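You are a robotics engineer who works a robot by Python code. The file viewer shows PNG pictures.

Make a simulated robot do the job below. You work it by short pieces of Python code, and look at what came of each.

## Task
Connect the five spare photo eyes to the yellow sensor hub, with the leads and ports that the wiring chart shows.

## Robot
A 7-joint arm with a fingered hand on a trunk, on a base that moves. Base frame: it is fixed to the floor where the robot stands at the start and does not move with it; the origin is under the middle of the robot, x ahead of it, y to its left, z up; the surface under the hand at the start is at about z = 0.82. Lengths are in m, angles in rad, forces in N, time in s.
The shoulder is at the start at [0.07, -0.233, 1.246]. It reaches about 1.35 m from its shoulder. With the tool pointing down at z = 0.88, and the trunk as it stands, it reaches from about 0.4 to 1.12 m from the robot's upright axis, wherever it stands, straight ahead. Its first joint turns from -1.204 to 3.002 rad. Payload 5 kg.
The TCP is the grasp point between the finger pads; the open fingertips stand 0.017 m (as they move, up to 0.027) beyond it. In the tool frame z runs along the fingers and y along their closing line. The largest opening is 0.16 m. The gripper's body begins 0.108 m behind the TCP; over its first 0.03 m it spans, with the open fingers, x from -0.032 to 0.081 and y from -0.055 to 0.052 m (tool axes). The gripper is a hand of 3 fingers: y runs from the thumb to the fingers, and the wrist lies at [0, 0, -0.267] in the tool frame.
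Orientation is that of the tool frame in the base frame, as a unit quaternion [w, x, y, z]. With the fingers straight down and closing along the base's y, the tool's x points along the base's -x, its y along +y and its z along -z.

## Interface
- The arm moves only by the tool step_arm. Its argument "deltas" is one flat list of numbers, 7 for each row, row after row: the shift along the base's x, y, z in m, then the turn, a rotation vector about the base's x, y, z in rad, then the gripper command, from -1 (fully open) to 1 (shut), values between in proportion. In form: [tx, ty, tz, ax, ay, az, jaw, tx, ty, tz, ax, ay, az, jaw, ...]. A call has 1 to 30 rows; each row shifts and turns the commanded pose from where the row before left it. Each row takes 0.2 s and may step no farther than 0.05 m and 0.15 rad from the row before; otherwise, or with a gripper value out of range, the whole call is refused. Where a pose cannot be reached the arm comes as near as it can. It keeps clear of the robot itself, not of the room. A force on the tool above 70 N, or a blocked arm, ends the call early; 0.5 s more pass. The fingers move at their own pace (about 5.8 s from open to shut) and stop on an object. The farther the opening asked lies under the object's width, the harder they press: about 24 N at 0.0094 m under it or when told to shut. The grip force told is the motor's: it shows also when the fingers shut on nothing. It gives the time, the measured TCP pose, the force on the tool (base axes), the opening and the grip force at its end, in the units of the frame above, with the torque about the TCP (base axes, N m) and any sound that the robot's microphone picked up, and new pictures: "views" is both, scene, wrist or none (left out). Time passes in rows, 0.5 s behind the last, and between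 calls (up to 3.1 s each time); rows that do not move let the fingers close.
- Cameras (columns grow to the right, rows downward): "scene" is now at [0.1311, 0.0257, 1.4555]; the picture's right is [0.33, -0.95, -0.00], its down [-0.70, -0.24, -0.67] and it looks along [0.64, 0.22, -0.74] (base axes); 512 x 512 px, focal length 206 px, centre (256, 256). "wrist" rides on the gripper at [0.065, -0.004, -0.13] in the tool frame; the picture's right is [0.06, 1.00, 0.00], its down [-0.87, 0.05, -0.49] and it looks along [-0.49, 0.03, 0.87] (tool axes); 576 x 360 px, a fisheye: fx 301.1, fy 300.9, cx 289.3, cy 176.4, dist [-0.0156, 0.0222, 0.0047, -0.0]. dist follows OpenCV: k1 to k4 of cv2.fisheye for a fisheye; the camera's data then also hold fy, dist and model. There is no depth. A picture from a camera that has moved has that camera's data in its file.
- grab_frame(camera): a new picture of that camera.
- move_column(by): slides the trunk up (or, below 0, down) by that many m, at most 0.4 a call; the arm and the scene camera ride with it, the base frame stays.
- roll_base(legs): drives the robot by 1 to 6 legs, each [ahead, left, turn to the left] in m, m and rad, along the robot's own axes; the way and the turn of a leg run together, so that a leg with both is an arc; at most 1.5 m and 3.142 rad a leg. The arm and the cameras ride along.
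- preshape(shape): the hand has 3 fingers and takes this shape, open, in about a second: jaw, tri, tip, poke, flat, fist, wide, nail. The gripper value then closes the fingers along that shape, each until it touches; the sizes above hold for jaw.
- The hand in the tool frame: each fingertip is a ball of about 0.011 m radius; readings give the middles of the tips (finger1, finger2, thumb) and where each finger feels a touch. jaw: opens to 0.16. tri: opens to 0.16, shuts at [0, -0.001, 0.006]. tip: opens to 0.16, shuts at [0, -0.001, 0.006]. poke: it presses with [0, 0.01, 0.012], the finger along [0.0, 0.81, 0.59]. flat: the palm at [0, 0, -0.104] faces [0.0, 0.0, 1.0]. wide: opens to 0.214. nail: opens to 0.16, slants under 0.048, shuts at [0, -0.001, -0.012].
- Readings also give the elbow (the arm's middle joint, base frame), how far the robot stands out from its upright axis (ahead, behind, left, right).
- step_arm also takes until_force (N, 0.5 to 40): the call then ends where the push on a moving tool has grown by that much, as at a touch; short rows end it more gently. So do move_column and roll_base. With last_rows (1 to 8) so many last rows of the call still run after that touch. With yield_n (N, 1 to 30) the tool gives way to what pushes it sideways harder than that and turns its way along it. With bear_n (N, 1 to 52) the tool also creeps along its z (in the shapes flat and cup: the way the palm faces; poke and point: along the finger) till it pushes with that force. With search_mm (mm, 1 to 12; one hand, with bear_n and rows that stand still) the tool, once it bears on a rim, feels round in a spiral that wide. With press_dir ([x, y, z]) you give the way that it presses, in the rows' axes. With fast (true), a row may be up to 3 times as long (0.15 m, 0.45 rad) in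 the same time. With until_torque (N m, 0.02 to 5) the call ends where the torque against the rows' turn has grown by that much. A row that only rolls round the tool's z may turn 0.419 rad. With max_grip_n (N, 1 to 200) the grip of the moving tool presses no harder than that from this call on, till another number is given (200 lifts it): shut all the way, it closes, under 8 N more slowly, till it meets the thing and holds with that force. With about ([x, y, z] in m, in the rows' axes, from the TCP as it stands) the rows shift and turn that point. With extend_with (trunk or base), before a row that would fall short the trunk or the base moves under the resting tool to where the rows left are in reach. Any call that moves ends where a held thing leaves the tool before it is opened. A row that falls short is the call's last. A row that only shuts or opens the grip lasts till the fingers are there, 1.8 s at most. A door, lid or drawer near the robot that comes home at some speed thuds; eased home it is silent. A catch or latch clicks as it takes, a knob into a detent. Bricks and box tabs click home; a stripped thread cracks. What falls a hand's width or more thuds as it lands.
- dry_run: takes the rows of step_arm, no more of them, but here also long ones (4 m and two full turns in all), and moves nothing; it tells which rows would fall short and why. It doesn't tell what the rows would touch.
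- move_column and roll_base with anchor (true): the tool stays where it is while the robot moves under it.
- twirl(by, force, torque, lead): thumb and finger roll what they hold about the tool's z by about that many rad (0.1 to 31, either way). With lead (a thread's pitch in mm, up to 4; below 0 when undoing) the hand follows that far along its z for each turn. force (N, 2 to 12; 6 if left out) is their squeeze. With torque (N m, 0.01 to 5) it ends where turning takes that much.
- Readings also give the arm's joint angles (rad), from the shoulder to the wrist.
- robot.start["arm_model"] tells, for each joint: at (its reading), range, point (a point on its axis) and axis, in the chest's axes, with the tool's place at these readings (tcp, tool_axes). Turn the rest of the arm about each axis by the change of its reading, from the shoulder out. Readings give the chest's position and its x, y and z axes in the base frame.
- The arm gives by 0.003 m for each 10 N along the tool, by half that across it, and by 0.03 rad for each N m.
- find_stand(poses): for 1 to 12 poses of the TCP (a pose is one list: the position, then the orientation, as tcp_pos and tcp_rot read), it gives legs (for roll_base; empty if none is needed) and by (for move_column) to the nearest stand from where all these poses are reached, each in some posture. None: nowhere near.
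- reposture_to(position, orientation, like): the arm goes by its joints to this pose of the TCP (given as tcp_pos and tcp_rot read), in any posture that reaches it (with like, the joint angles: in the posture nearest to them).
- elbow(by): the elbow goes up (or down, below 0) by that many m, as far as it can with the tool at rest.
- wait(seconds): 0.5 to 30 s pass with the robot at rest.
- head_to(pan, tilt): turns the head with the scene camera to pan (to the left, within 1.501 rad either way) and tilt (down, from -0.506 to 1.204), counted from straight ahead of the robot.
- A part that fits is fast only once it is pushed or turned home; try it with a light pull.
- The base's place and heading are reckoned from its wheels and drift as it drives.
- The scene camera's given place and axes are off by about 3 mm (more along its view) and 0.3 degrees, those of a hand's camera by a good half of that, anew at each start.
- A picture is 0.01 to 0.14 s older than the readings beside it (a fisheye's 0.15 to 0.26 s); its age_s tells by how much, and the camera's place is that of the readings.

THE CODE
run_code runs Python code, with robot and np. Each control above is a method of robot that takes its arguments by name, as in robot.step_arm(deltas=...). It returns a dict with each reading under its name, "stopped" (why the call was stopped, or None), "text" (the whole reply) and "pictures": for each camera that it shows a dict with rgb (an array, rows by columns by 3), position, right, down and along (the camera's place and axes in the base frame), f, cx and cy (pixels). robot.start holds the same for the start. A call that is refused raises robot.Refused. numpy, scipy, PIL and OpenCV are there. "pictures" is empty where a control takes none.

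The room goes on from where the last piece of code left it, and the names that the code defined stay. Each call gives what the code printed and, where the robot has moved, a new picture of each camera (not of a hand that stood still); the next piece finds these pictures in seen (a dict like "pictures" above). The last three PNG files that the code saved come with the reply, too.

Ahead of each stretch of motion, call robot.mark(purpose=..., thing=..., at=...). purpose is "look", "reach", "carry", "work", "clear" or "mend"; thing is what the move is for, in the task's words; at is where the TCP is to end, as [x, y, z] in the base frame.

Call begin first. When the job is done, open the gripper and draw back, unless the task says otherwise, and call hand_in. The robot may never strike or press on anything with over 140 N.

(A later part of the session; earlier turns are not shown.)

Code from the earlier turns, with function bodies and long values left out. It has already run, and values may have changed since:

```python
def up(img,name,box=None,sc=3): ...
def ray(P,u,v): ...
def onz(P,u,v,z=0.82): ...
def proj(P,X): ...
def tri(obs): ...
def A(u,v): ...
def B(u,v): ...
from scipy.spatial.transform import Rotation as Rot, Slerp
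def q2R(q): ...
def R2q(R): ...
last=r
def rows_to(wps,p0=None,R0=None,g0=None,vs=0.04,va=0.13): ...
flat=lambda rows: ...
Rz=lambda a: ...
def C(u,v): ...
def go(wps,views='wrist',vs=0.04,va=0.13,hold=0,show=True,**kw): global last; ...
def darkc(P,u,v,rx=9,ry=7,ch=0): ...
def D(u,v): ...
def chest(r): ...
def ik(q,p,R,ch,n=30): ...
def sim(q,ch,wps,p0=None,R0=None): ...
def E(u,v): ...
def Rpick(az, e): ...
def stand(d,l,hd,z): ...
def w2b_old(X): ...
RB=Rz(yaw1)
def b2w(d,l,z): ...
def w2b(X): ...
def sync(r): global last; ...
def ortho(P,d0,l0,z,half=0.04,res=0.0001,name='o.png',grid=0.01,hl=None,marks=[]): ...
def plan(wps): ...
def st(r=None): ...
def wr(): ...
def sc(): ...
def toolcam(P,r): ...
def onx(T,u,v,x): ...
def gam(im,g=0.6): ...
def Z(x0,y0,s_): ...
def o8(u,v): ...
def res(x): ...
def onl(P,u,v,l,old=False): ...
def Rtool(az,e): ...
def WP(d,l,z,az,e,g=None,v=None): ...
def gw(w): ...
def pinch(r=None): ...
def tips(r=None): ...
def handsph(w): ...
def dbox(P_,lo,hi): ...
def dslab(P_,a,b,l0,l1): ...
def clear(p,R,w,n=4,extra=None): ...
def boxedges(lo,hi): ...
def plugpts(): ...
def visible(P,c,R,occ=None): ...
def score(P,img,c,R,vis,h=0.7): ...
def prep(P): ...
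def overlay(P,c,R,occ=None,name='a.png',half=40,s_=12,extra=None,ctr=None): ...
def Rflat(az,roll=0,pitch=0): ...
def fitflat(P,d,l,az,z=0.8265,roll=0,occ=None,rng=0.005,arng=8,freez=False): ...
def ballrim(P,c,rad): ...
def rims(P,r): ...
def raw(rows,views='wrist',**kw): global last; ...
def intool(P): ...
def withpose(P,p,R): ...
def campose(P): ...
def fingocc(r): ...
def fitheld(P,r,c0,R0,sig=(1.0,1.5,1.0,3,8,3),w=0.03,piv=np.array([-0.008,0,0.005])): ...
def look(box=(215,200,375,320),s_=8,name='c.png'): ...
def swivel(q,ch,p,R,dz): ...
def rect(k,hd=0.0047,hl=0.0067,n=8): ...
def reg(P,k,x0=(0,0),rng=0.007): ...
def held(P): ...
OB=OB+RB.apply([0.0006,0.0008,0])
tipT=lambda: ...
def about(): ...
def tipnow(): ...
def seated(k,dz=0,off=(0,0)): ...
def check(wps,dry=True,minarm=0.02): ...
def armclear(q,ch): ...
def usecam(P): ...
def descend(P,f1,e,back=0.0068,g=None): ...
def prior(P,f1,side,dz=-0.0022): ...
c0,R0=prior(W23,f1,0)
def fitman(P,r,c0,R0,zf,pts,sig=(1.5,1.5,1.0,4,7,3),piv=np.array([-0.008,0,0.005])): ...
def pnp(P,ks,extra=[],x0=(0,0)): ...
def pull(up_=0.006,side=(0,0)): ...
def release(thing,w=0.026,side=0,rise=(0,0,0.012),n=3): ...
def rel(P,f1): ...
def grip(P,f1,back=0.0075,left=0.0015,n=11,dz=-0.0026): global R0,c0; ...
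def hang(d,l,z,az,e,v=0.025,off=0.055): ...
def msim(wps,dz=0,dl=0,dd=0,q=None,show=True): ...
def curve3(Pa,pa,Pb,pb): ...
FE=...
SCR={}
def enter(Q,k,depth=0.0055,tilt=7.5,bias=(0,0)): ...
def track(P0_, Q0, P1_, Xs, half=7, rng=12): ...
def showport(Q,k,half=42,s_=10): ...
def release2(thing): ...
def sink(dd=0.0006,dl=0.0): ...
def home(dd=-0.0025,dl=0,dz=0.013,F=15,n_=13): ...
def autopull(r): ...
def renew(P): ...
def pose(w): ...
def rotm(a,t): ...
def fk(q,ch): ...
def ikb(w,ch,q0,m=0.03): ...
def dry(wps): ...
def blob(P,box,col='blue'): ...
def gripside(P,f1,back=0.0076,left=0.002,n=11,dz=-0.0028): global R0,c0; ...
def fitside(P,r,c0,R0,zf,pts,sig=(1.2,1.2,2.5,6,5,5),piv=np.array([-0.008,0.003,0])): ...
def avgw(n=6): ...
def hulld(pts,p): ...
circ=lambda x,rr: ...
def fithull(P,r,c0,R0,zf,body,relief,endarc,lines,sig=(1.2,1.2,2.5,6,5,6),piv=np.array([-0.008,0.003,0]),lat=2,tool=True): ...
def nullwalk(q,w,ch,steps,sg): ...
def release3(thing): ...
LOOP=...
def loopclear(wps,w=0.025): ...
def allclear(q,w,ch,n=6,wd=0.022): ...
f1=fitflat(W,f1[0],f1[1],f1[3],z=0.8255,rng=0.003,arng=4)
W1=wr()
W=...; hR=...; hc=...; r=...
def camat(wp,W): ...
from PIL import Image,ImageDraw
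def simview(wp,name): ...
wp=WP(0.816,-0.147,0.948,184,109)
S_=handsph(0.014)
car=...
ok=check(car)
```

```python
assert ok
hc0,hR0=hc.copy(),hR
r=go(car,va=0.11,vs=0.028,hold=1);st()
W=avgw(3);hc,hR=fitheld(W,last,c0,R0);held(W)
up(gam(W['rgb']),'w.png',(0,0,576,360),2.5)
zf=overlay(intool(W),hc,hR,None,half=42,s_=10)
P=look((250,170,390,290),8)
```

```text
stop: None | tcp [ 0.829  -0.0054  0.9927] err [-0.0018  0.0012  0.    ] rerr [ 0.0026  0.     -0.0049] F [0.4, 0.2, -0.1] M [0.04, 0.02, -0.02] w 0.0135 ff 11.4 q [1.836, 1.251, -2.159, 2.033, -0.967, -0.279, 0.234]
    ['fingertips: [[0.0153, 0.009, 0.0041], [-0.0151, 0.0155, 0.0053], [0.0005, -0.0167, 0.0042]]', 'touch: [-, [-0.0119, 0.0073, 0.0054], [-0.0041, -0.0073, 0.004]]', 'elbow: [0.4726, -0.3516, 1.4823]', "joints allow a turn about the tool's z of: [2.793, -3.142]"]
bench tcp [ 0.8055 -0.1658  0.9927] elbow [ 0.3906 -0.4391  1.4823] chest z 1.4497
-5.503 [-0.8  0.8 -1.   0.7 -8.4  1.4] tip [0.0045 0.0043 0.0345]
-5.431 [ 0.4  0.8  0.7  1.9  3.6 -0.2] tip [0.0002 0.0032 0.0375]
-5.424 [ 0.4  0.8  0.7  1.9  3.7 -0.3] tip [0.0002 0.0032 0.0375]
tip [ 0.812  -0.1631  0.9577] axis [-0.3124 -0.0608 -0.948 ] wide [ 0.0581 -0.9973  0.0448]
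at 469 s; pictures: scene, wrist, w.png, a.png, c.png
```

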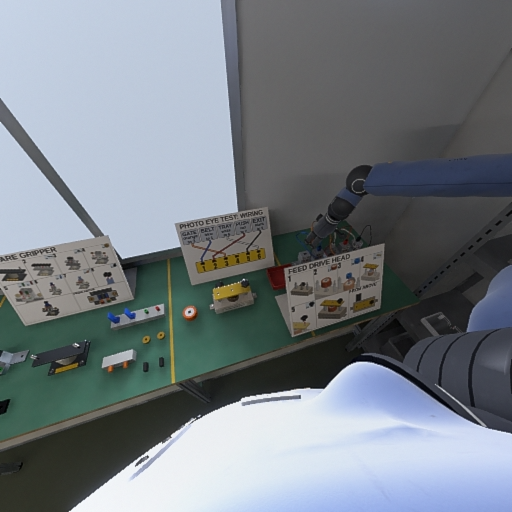

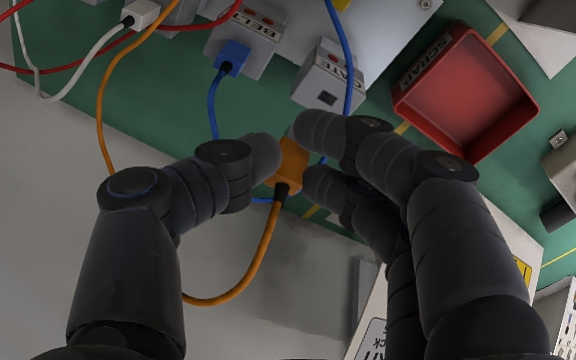

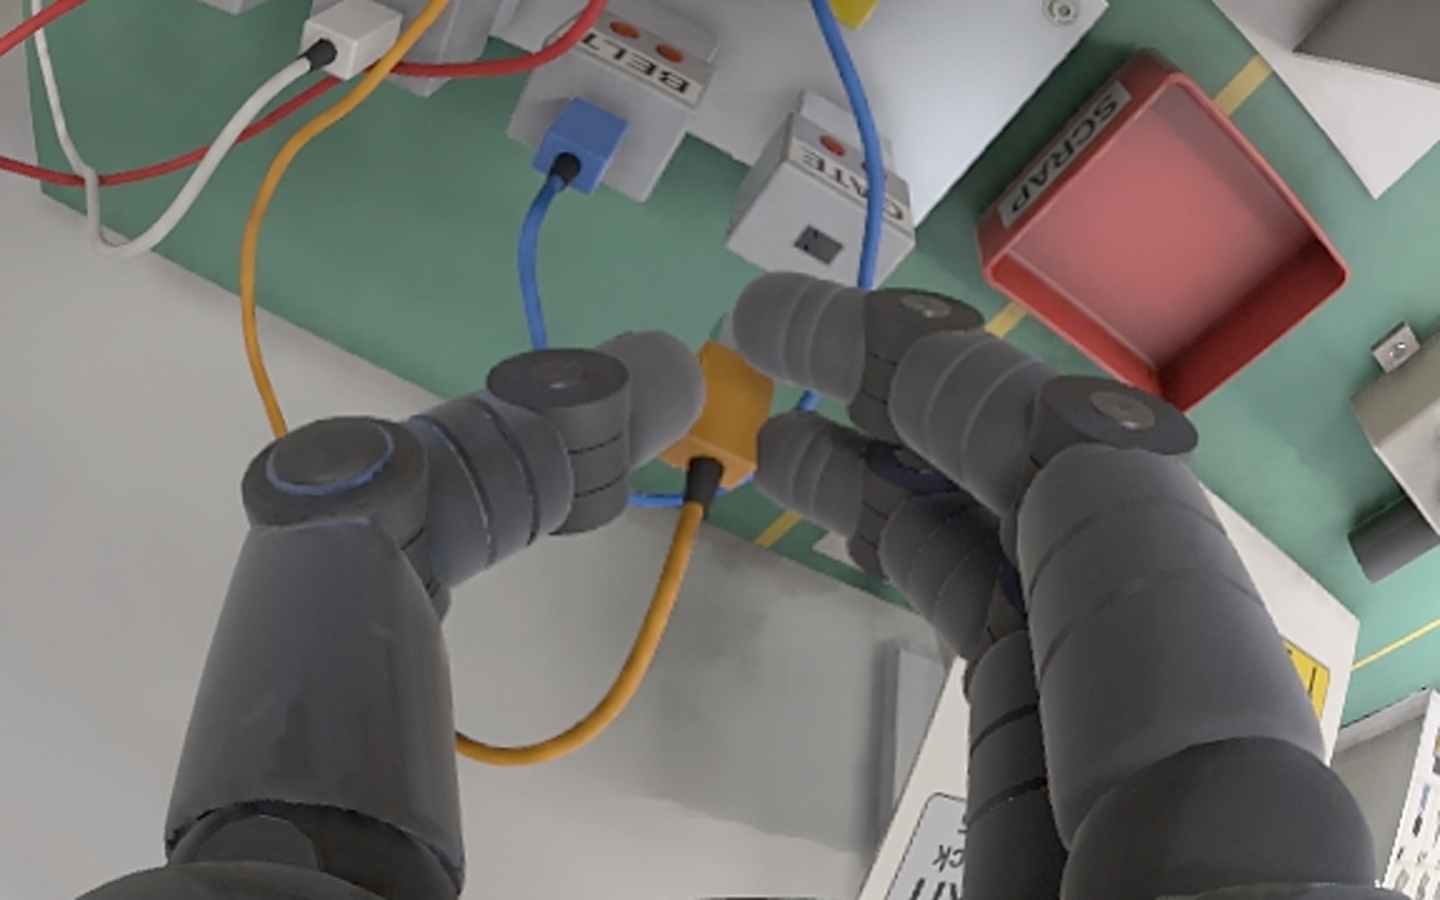

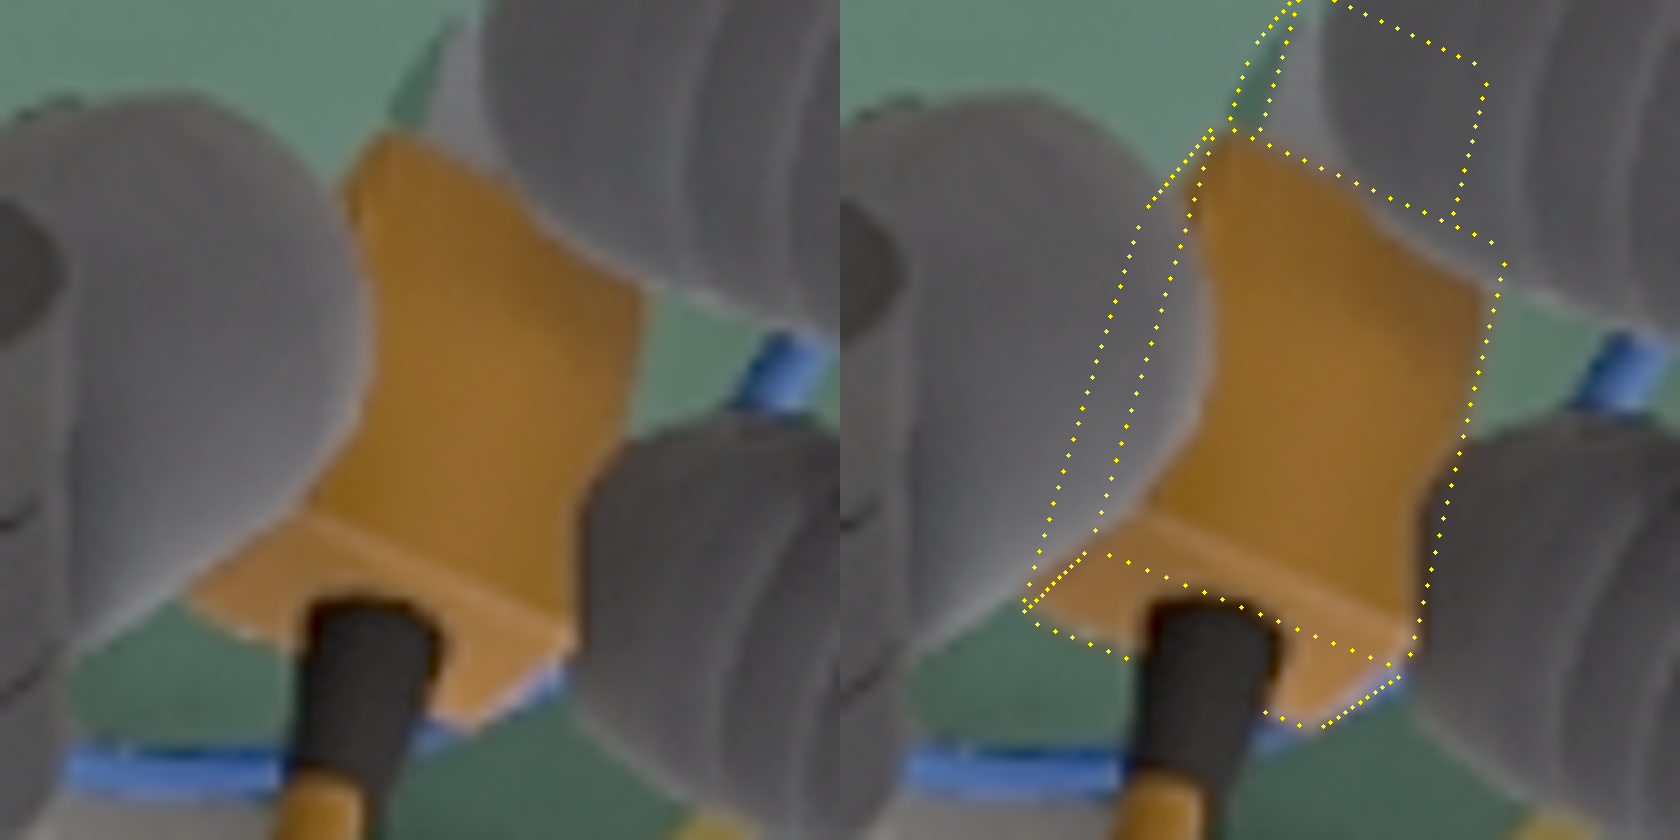

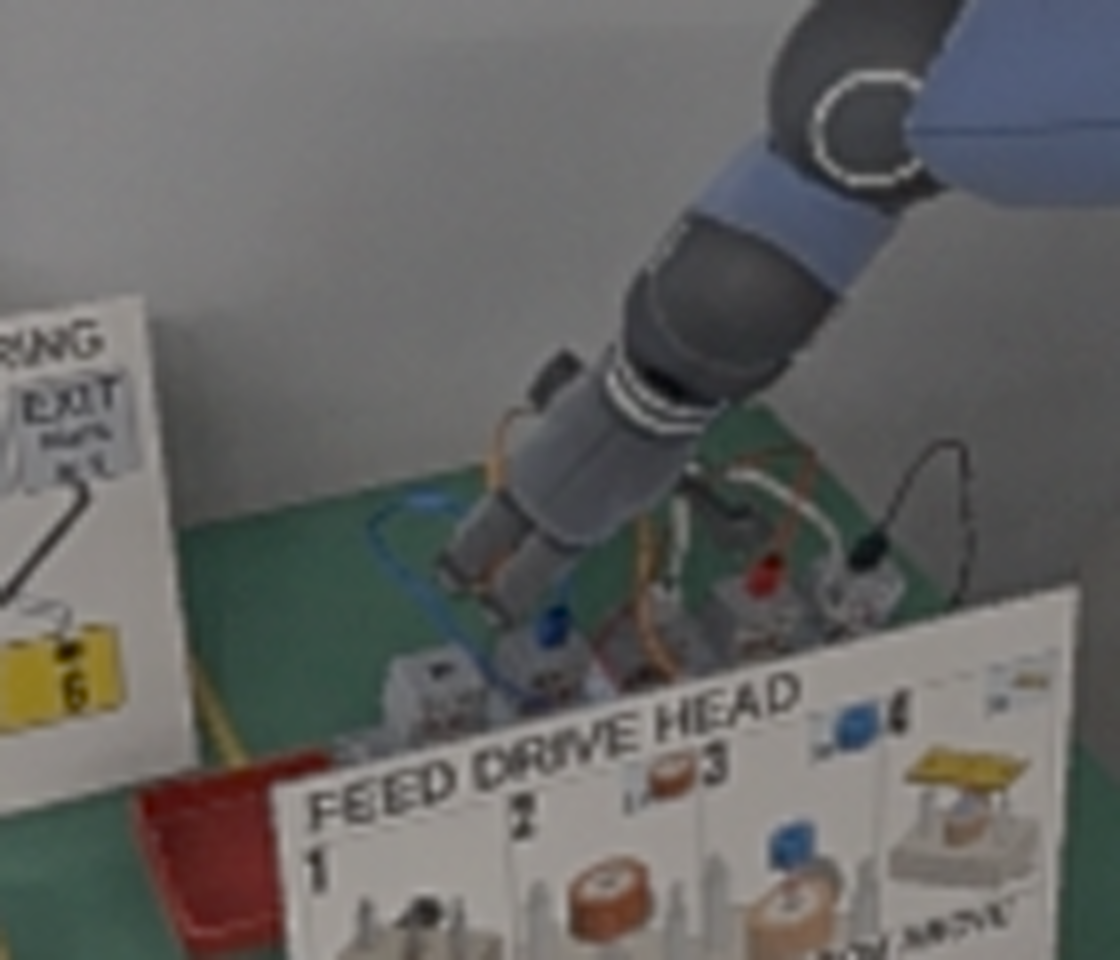

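```python
up(gam(W['rgb']),'w.png',(280,0,440,130),8)
```

```text
at 469 s; pictures: w.png
```

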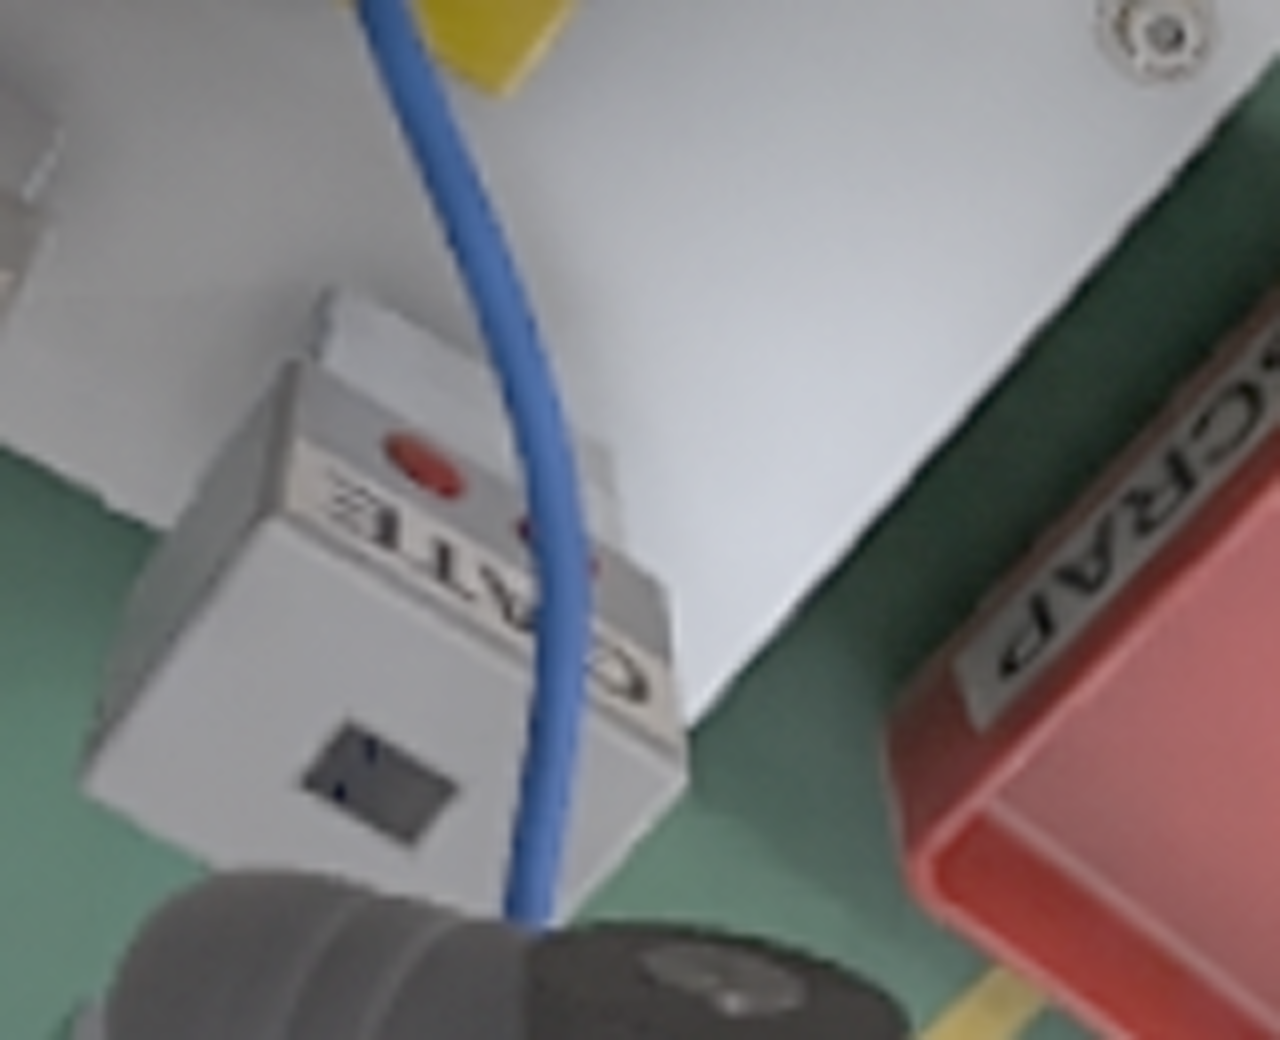

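```python
print(FE)
zf0=zf;r=last
c1,R1=fitman(W,r,c0+R0.apply([0.001,0,0]),R0,zf0,[('rbl',178,592),('rbr',468,731),('ftl',388,122),('rtr',583,642),('rear',330,513),('rear',540,617),('right',648,310),('right',631,420),('axis',335,785),('rearb',260,640)])
c2,R2=fithull(W,r,c0+R0.apply([0.001,0,0]),R0,zf0,[(360,155),(430,141),(490,171),(648,310),(631,420),(215,617),(280,647),(440,718),(505,701),(545,669)],[(303,650),(290,740),(435,690),(410,765)],[],[('rear',330,513),('rear',540,617)],sig=(1.5,1.5,1.0,4,6,3),piv=np.array([-0.008,0,0.005]),lat=1)
print('lift fit tip',hc0+hR0.apply([0.025,0,0]))
hc=(c1+c2)/2;hR=Rot.concatenate([R1,R2]).mean()
Q=pnp(W,['GATE'],extra=[(SCR['FL'],np.array([280+1157/8-.5,22/8-.5]))])
QA=Q;WA=W
zf=showport(Q,'GATE',half=70,s_=6)
```

```text
{'rbl': [(-0.013, 0.009, -0.006)], 'rbr': [(-0.013, -0.009, -0.006)], 'ftl': [(0.013, 0.009, 0.006)], 'ftr': [(0.013, -0.009, 0.006)], 'rtr': [(-0.013, -0.009, 0.006)], 'rtl': [(-0.013, 0.009, 0.006)], 'ttl': [(0.025, 0.006, 0.004)], 'tipe': [(0.025, 0.006, 0.004), (0.025, 0.006, -0.004)], 'right': [(-0.013, -0.009, 0.006), (0.013, -0.009, 0.006)], 'rear': [(-0.013, -0.009, 0.006), (-0.013, 0.009, 0.006)], 'front': [(0.013, -0.009, 0.006), (0.013, 0.009, 0.006)], 'tipl': [(0.013, 0.006, 0.004), (0.025, 0.006, 0.004)], 'axis': [(-0.013, 0, 0), (-0.023, 0, 0)], 'rel': [(-0.023, 0, 0)], 'tbl': [(0.025, 0.006, -0.004)], 'rearb': [(-0.013, 0.009, -0.006), (-0.013, -0.009, -0.006)], 's_rtl': array([[-0.013,  0.009, -0.006]]), 's_rtr': array([[-0.013,  0.009,  0.006]]), 's_rbl': array([[-0.0127, -0.0087, -0.0057]]), 's_left': array([[-0.013,  0.009, -0.006],
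       [ 0.013,  0.009, -0.006]]), 's_right': array([[-0.013,  0.009,  0.006],
       [ 0.013,  0.009,  0.006]]), 's_rr': array([[-0.013,  0.009,  0.006],
       [-0.013, -0.009,  0.006]]), 's_rb': array([[-0.013, -0.009, -0.006],
       [-0.013, -0.009,  0.006]]), 's_rt': array([[-0.013,  0.009, -0.006],
       [-0.013,  0.009,  0.006]])}
[-0.5  0.8  0.4  4.5  3.3 -1.2] tip [0.     0.0035 0.0377] res [ 0.7  0.2 -0.1  0.3  0.3  0.5 -0.6  0.2  0.1 -0.3  0.2  0.2 -0.5  0.5 -0.1  1. ]
[-1.1  0.6  0.7  5.6  0.4  0.3] [1.4 1.1 1.1] tip [0.0018 0.0035 0.0365] sd [0.0006 0.0004 0.001 ] angsd [1.5 1.5 0.6] res [ 0.9 -1.3  0.8  1.2 -0.8  0.4  1.3  1.2  0.5 -0.6 -1.2  0.1  0.   0.4  0.6  0.6 -0.1]
lift fit tip [0.0018 0.0043 0.0371]
  GATE [-0.0019 -0.0002  7.1402]
cam shift [ 0.0019  0.0004 -0.0006] rot [ 0.0008 -0.0007 -0.001 ] res [-0.  -0.1  0.   0.2]
tip [ 0.8183 -0.1618  0.9559] axis [-0.1402 -0.0204 -0.9899] wide [-0.0264 -0.9994  0.0243]
at 469 s; pictures: a.png
```

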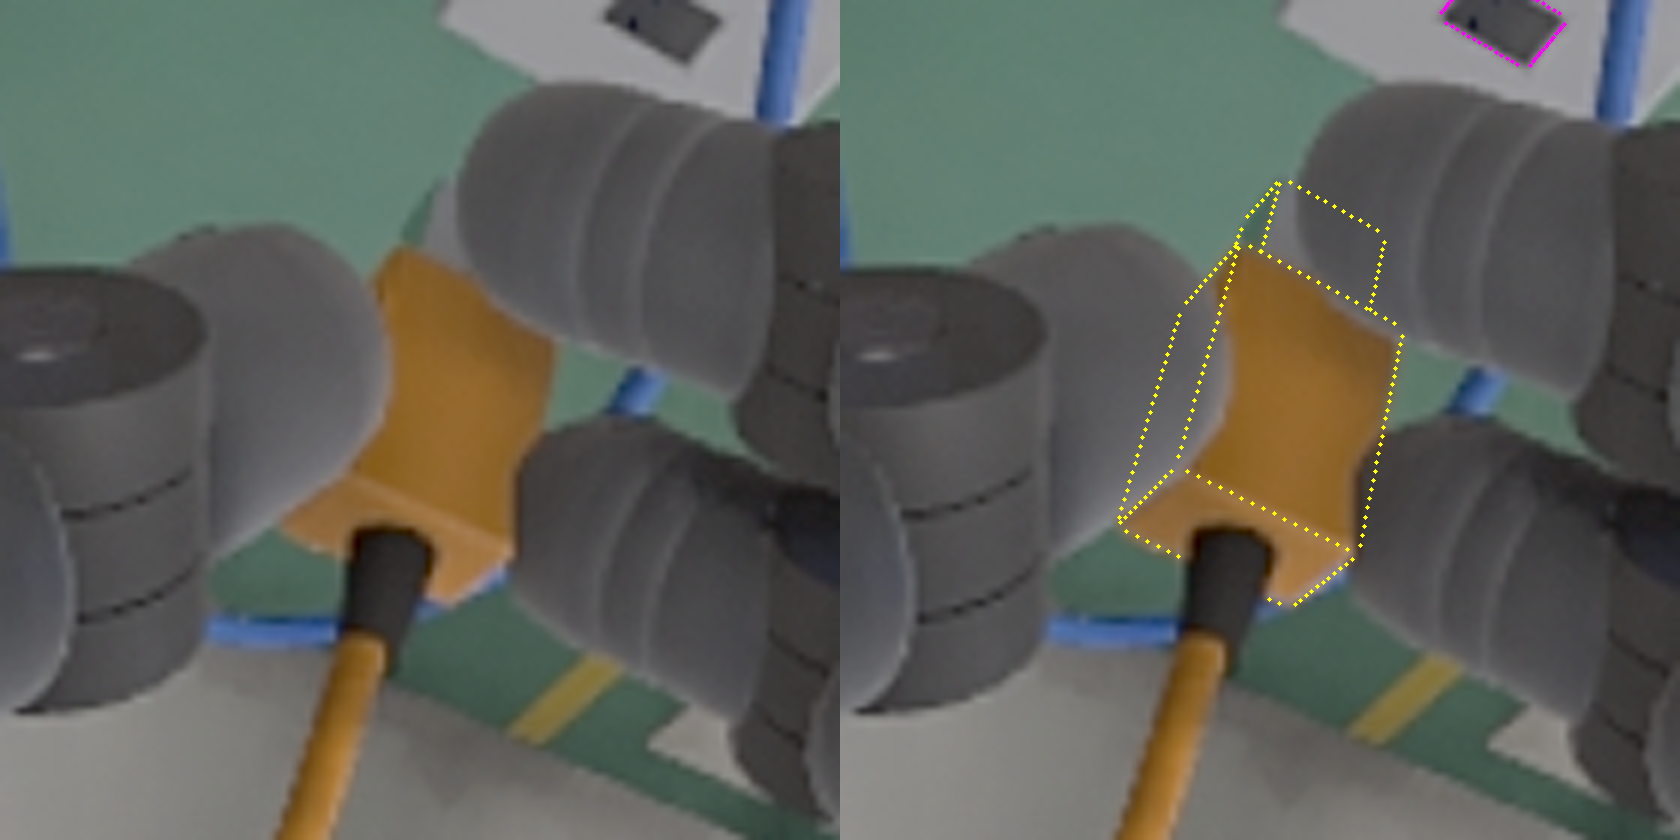

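```python
zz=lambda u,v:(280+u/8-.5,v/8-.5)
GF={k:w2b(onz(QA,*zz(*p),0.9013)) for k,p in dict(fl=(274,516),rl=(80,790),fr=(692,776)).items()};print(GF)
dn_=[WP(0.815,-0.168,0.966,184.5,109,None,0.012),WP(0.8145,-0.166,0.950,185,109,None,0.008),WP(0.8145,-0.148,0.947,185,109,None,0.005)]
assert check(dn_);loopclear(dn_,0.014)
r=go(dn_,va=0.05,hold=1,until_force=4)
W=avgw(3);up(gam(W['rgb']),'w.png',(0,0,576,360),2.5);up(gam(W['rgb']),'w2.png',(240,20,400,150),8)
zf=showport(W,'GATE',half=60,s_=7)
```

```text
{'fl': array([ 0.798 , -0.1666,  0.9013]), 'rl': array([ 0.833 , -0.1667,  0.9013]), 'fr': array([ 0.7982, -0.1207,  0.9013])}
clear [(0.0149, 'plugBELT', 0), (0.0256, 'GATE', 10), (0.0374, 'BELT', 0), (0.0466, 'board', 33), (0.058, 'plugh1', 10), (0.0737, 'hub', 10)] ik 0.0 [ 1.76  1.2  -2.18  2.01 -0.88 -0.32  0.21]
every row is in reach
{'blue': (-0.008, 10, [0.79, -0.15, 0.94], [0.81, -0.15, 0.95]), 'white': (0.068, 1, [0.83, -0.29, 0.97], [0.81, -0.17, 0.95])}
stop: None | tcp [0.827  0.0097 0.9499] err [0.0008 0.     0.0002] rerr [0.0038 0.0007 0.0061] F [-0.5, 0.3, 0.5] M [0.01, 0.01, 0.02] w 0.013 ff 10.7 q [1.747, 1.22, -2.159, 2.014, -0.885, -0.321, 0.199]
    ['fingertips: [[0.0153, 0.009, 0.0041], [-0.0147, 0.017, 0.0058], [-0.0001, -0.0157, 0.0034]]', 'touch: [-, [-0.0115, 0.0093, 0.0046], [-0.004, -0.0062, 0.0037]]', 'elbow: [0.4885, -0.3417, 1.4676]', "joints allow a turn about the tool's z of: [2.793, -3.142]"]
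tip [ 0.8172 -0.1476  0.9124] axis [-0.1385 -0.0236 -0.9901] wide [-0.0017 -0.9997  0.024 ]
at 472 s; pictures: scene, wrist, w.png, w2.png, a.png
```

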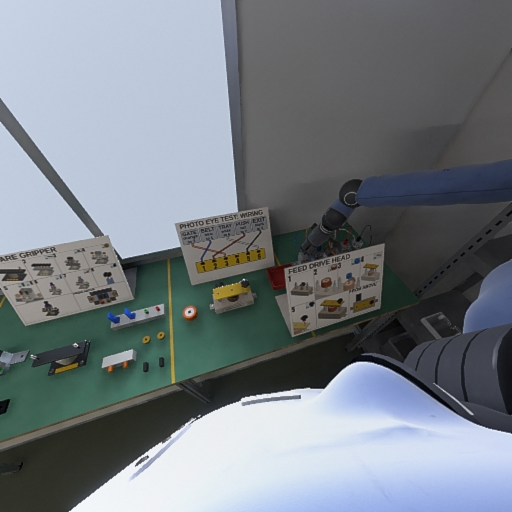

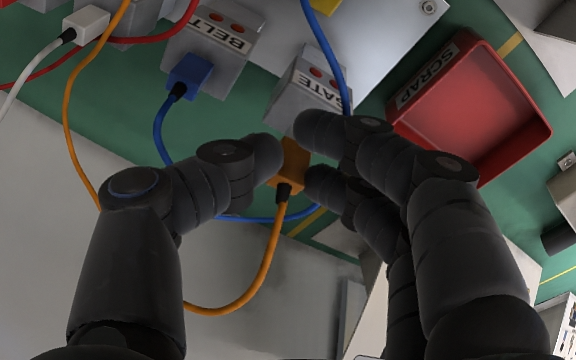

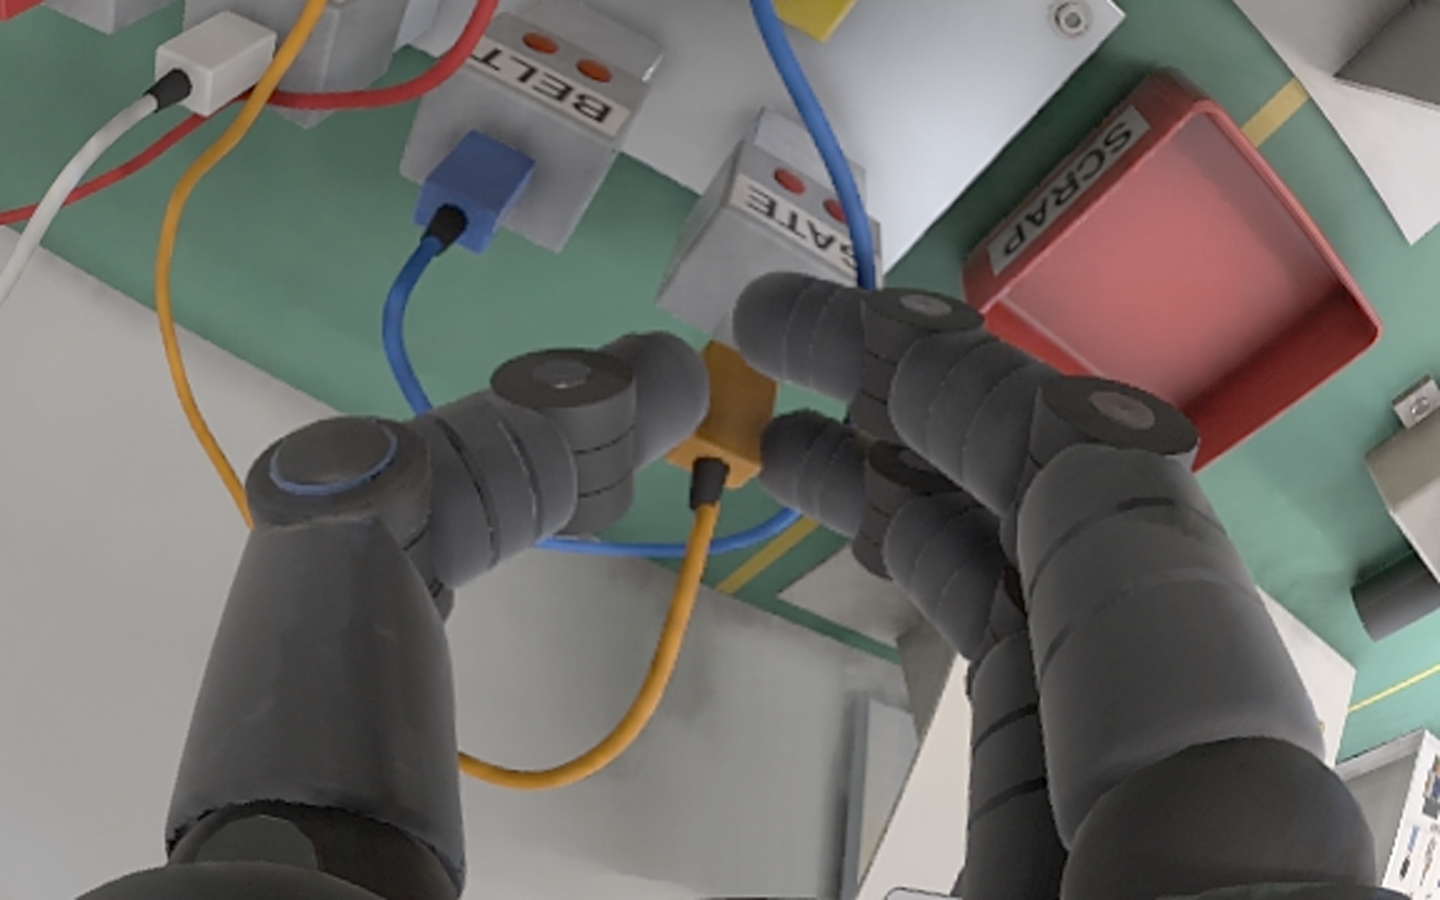

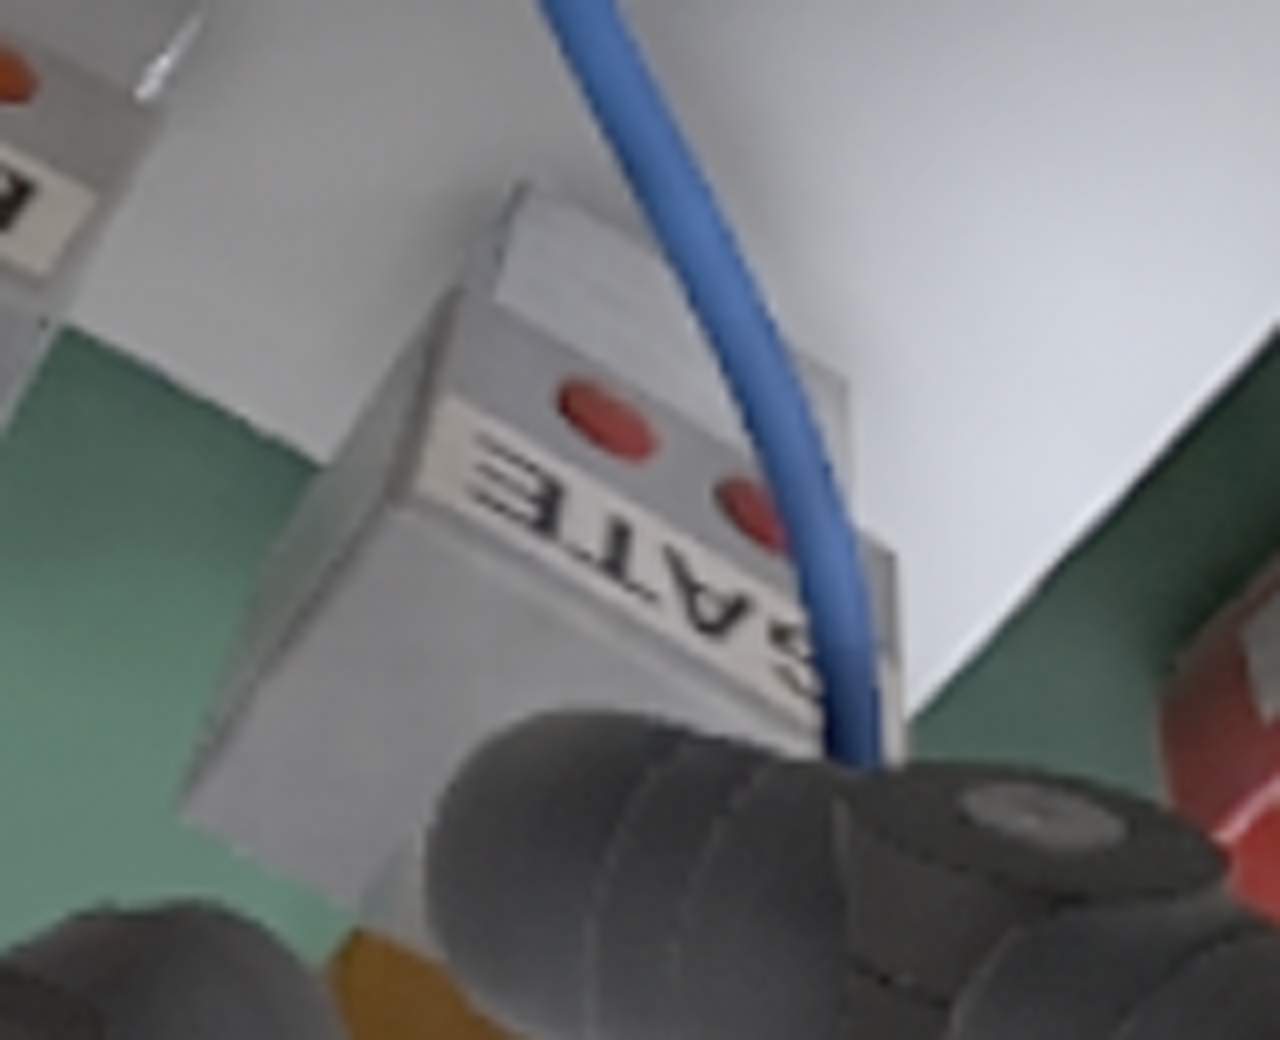

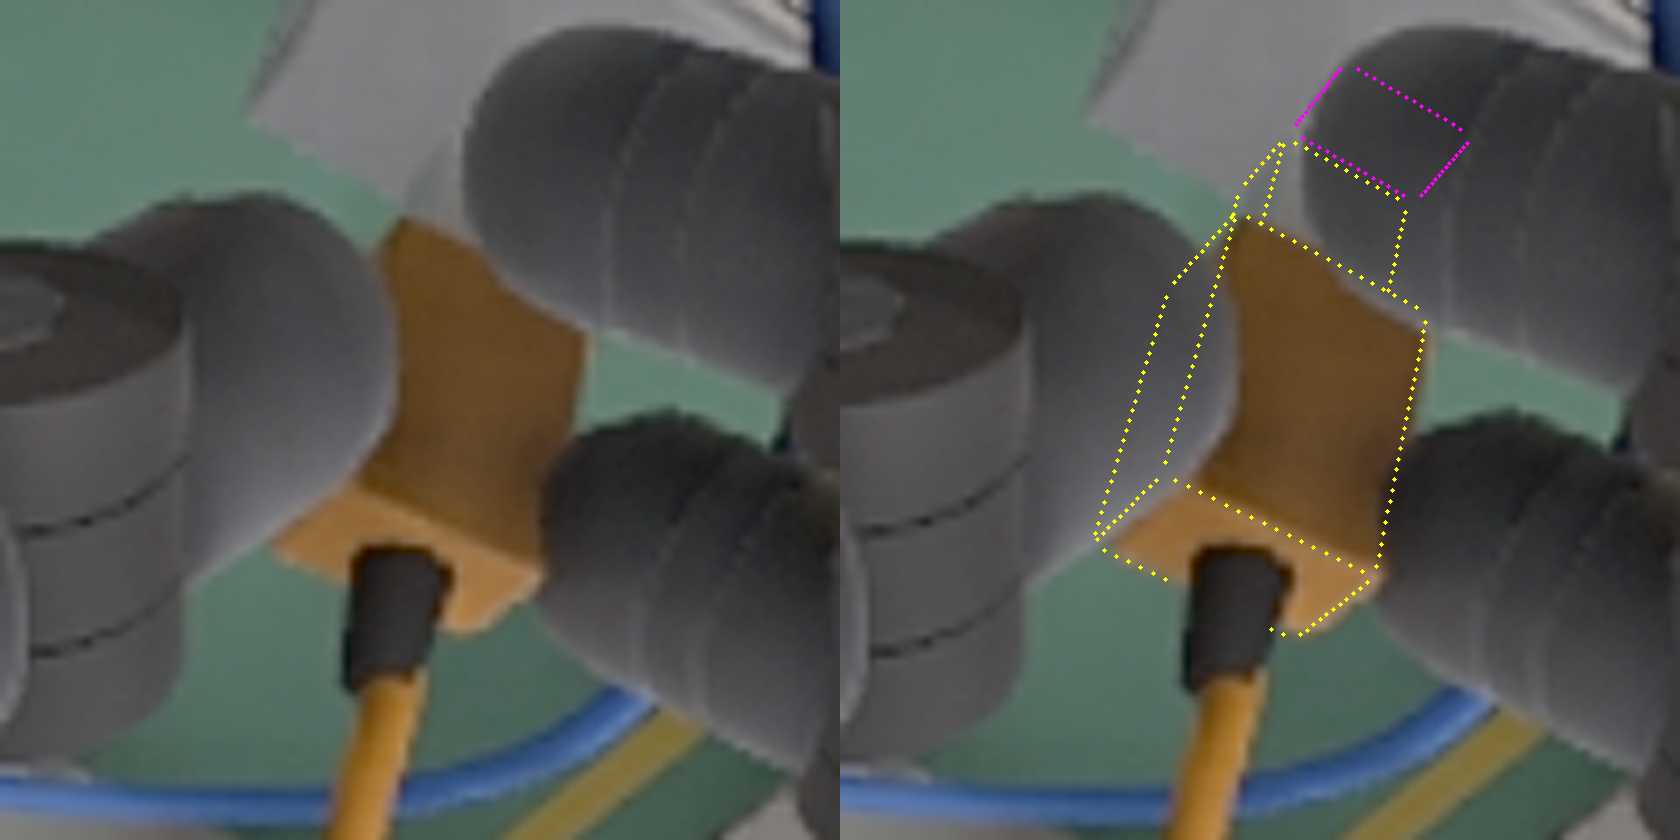

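```python
zf0=zf;r=last
c1,R1=fitman(W,r,c0+R0.apply([0.001,0,0]),R0,zf0,[('rbl',267,547),('rbr',468,639),('ftl',402,213),('rtr',548,577),('rear',365,485),('rear',520,560),('right',588,342),('right',576,425),('axis',382,685),('rearb',330,577)])
c2,R2=fithull(W,r,c0+R0.apply([0.001,0,0]),R0,zf0,[(385,236),(430,226),(465,244),(588,342),(576,425),(295,562),(340,582),(448,630),(495,619),(525,596)],[(350,585),(343,655),(445,605),(428,665)],[],[('rear',365,485),('rear',520,560)],sig=(1.5,1.5,1.0,4,6,3),piv=np.array([-0.008,0,0.005]),lat=1)
hc=(c1+c2)/2;hR=Rot.concatenate([R1,R2]).mean()
# red lens on the eye's front face, from the earlier registered picture
def redc(P,uv,h=9):
    u,v=int(round(uv[0])),int(round(uv[1]));A=P['rgb'][v-h:v+h+1,u-h:u+h+1].astype(float);m=np.clip(A[...,0]/(A[...,1]+A[...,2]+10)-0.6,0,0.3);yy,xx=np.mgrid[v-h:v+h+1,u-h:u+h+1];return np.array([(m*xx).sum(),(m*yy).sum()])/m.sum()
o,d=ray(QA,*redc(WA,zz(425,465),8));o=w2b(o);d=RB.inv().apply(d);GF['lens']=o+d*(0.7972-o[0])/d[0];print(GF['lens'])
z2=lambda u,v:np.array([240+u/8-.5,20+v/8-.5])
Q=pnp(W,[],extra=[(GF['fl'],z2(402,503)),(GF['rl'],z2(177,820)),(GF['lens'],redc(W,z2(606,420))),(SCR['FL'],np.array([1070/2.5-.5,16.5/2.5-.5]))])
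zf=showport(Q,'GATE',half=60,s_=7)
up(gam(W['rgb']),'w2.png',(408,0,448,30),20)
```

```text
[-0.5 -0.2  0.9  5.3  3.4  0.6] tip [0.0005 0.0036 0.0374] res [ 0.5  0.9 -0.4  0.   0.3  0.3 -0.1 -0.1  0.7 -0.5  0.3 -0.2 -0.2  0.1 -0.4  0. ]
[-0.9 -0.3  0.8  5.7  1.3  0.8] [1.3 1.2 0.9] tip [0.0013 0.0039 0.0368] sd [0.0006 0.0004 0.001 ] angsd [1.4 1.5 0.6] res [ 0.6 -0.6  0.6  0.7 -0.8  0.1  0.6  0.4  0.1  0.2  0.   0.7 -0.  -0.1  0.7  0.6 -0.1]
[ 0.7972 -0.1519  0.873 ]
cam shift [ 0.0022 -0.0004 -0.0007] rot [ 0.0007 -0.0005 -0.0006] res [-0.2 -0.1  0.1 -0.1  0.2  0.2 -0.   0.1]
tip [ 0.8194 -0.1477  0.9118] axis [-0.1286 -0.0431 -0.9908] wide [-0.0059 -0.999   0.0443]
at 472 s; pictures: a.png, w2.png
```

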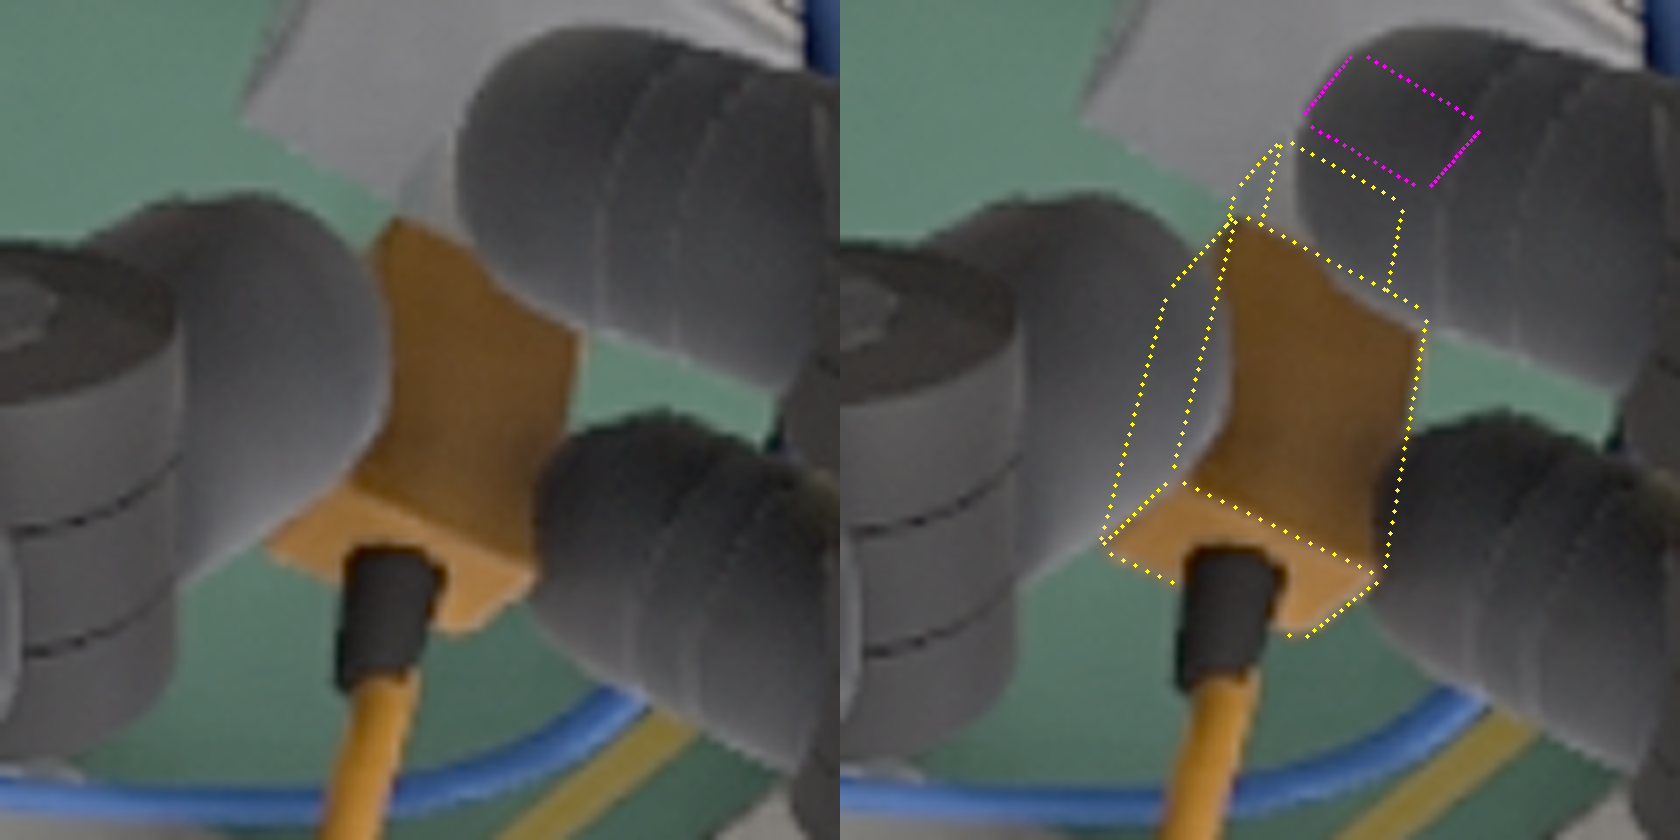

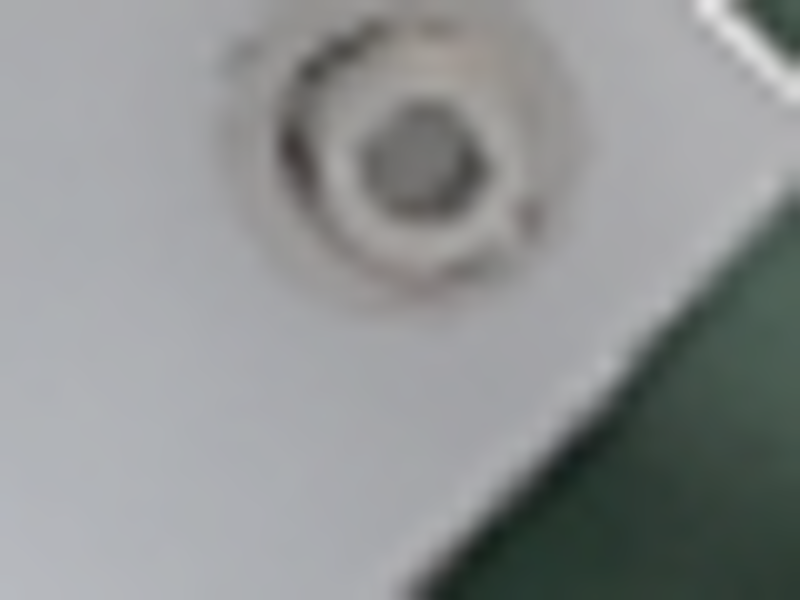

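```python
robot.mark(purpose="work", thing="orange plug into the GATE photo eye", at=list(WP(0.813,-0.1437,0.92,185,109)[0]))
r=enter(Q,'GATE',bias=(0,-0.0001));print(r['stopped'])
W=avgw(3);up(gam(W['rgb']),'w2.png',(240,20,400,150),8)
zf=showport(W,'GATE',half=60,s_=7)
```

```text
tip [ 0.8194 -0.1477  0.9118] axis [-0.1286 -0.0431 -0.9908] wide [-0.0059 -0.999   0.0443]
shift [-0.0032  0.0039 -0.0055] turn [1.7306 0.114  0.2722]
wrist_force: [0.7, -0.2, 0.2] | moment: [-0.01, 0.03, -0.03] | width: 0.0135 | finger_force: 11.0 | fingertips: [[0.0153, 0.009, 0.0041], [-0.0147, 0.017, 0.0058], [0.0002, -0.0145, 0.0031]] | touch: [-, [-0.0116, 0.0089, 0.0047], [-0.0046, -0.007, 0.0045]] | joint angles: [1.719, 1.225, -2.155, 2.004, -0.848, -0.309, 0.182] | stopped in row 13: the force on the tool changed by as much as was asked; the commanded pose now lies on the row's line, as far along as the tool got
pinch [ 0.8128 -0.1453  0.9338] Fb [ 0.6501 -0.3276  0.2   ]
tip - port [-0.0028  0.0009 -0.0006]
stopped in row 13: the force on the tool changed by as much as was asked; the commanded pose now lies on the row's line, as far along as the tool got
tip [ 0.8131 -0.1441  0.8998] axis [-0.1321 -0.017  -0.9911] wide [-0.0029 -0.9998  0.0175]
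at 475 s; pictures: scene, wrist, w2.png, a.png
```

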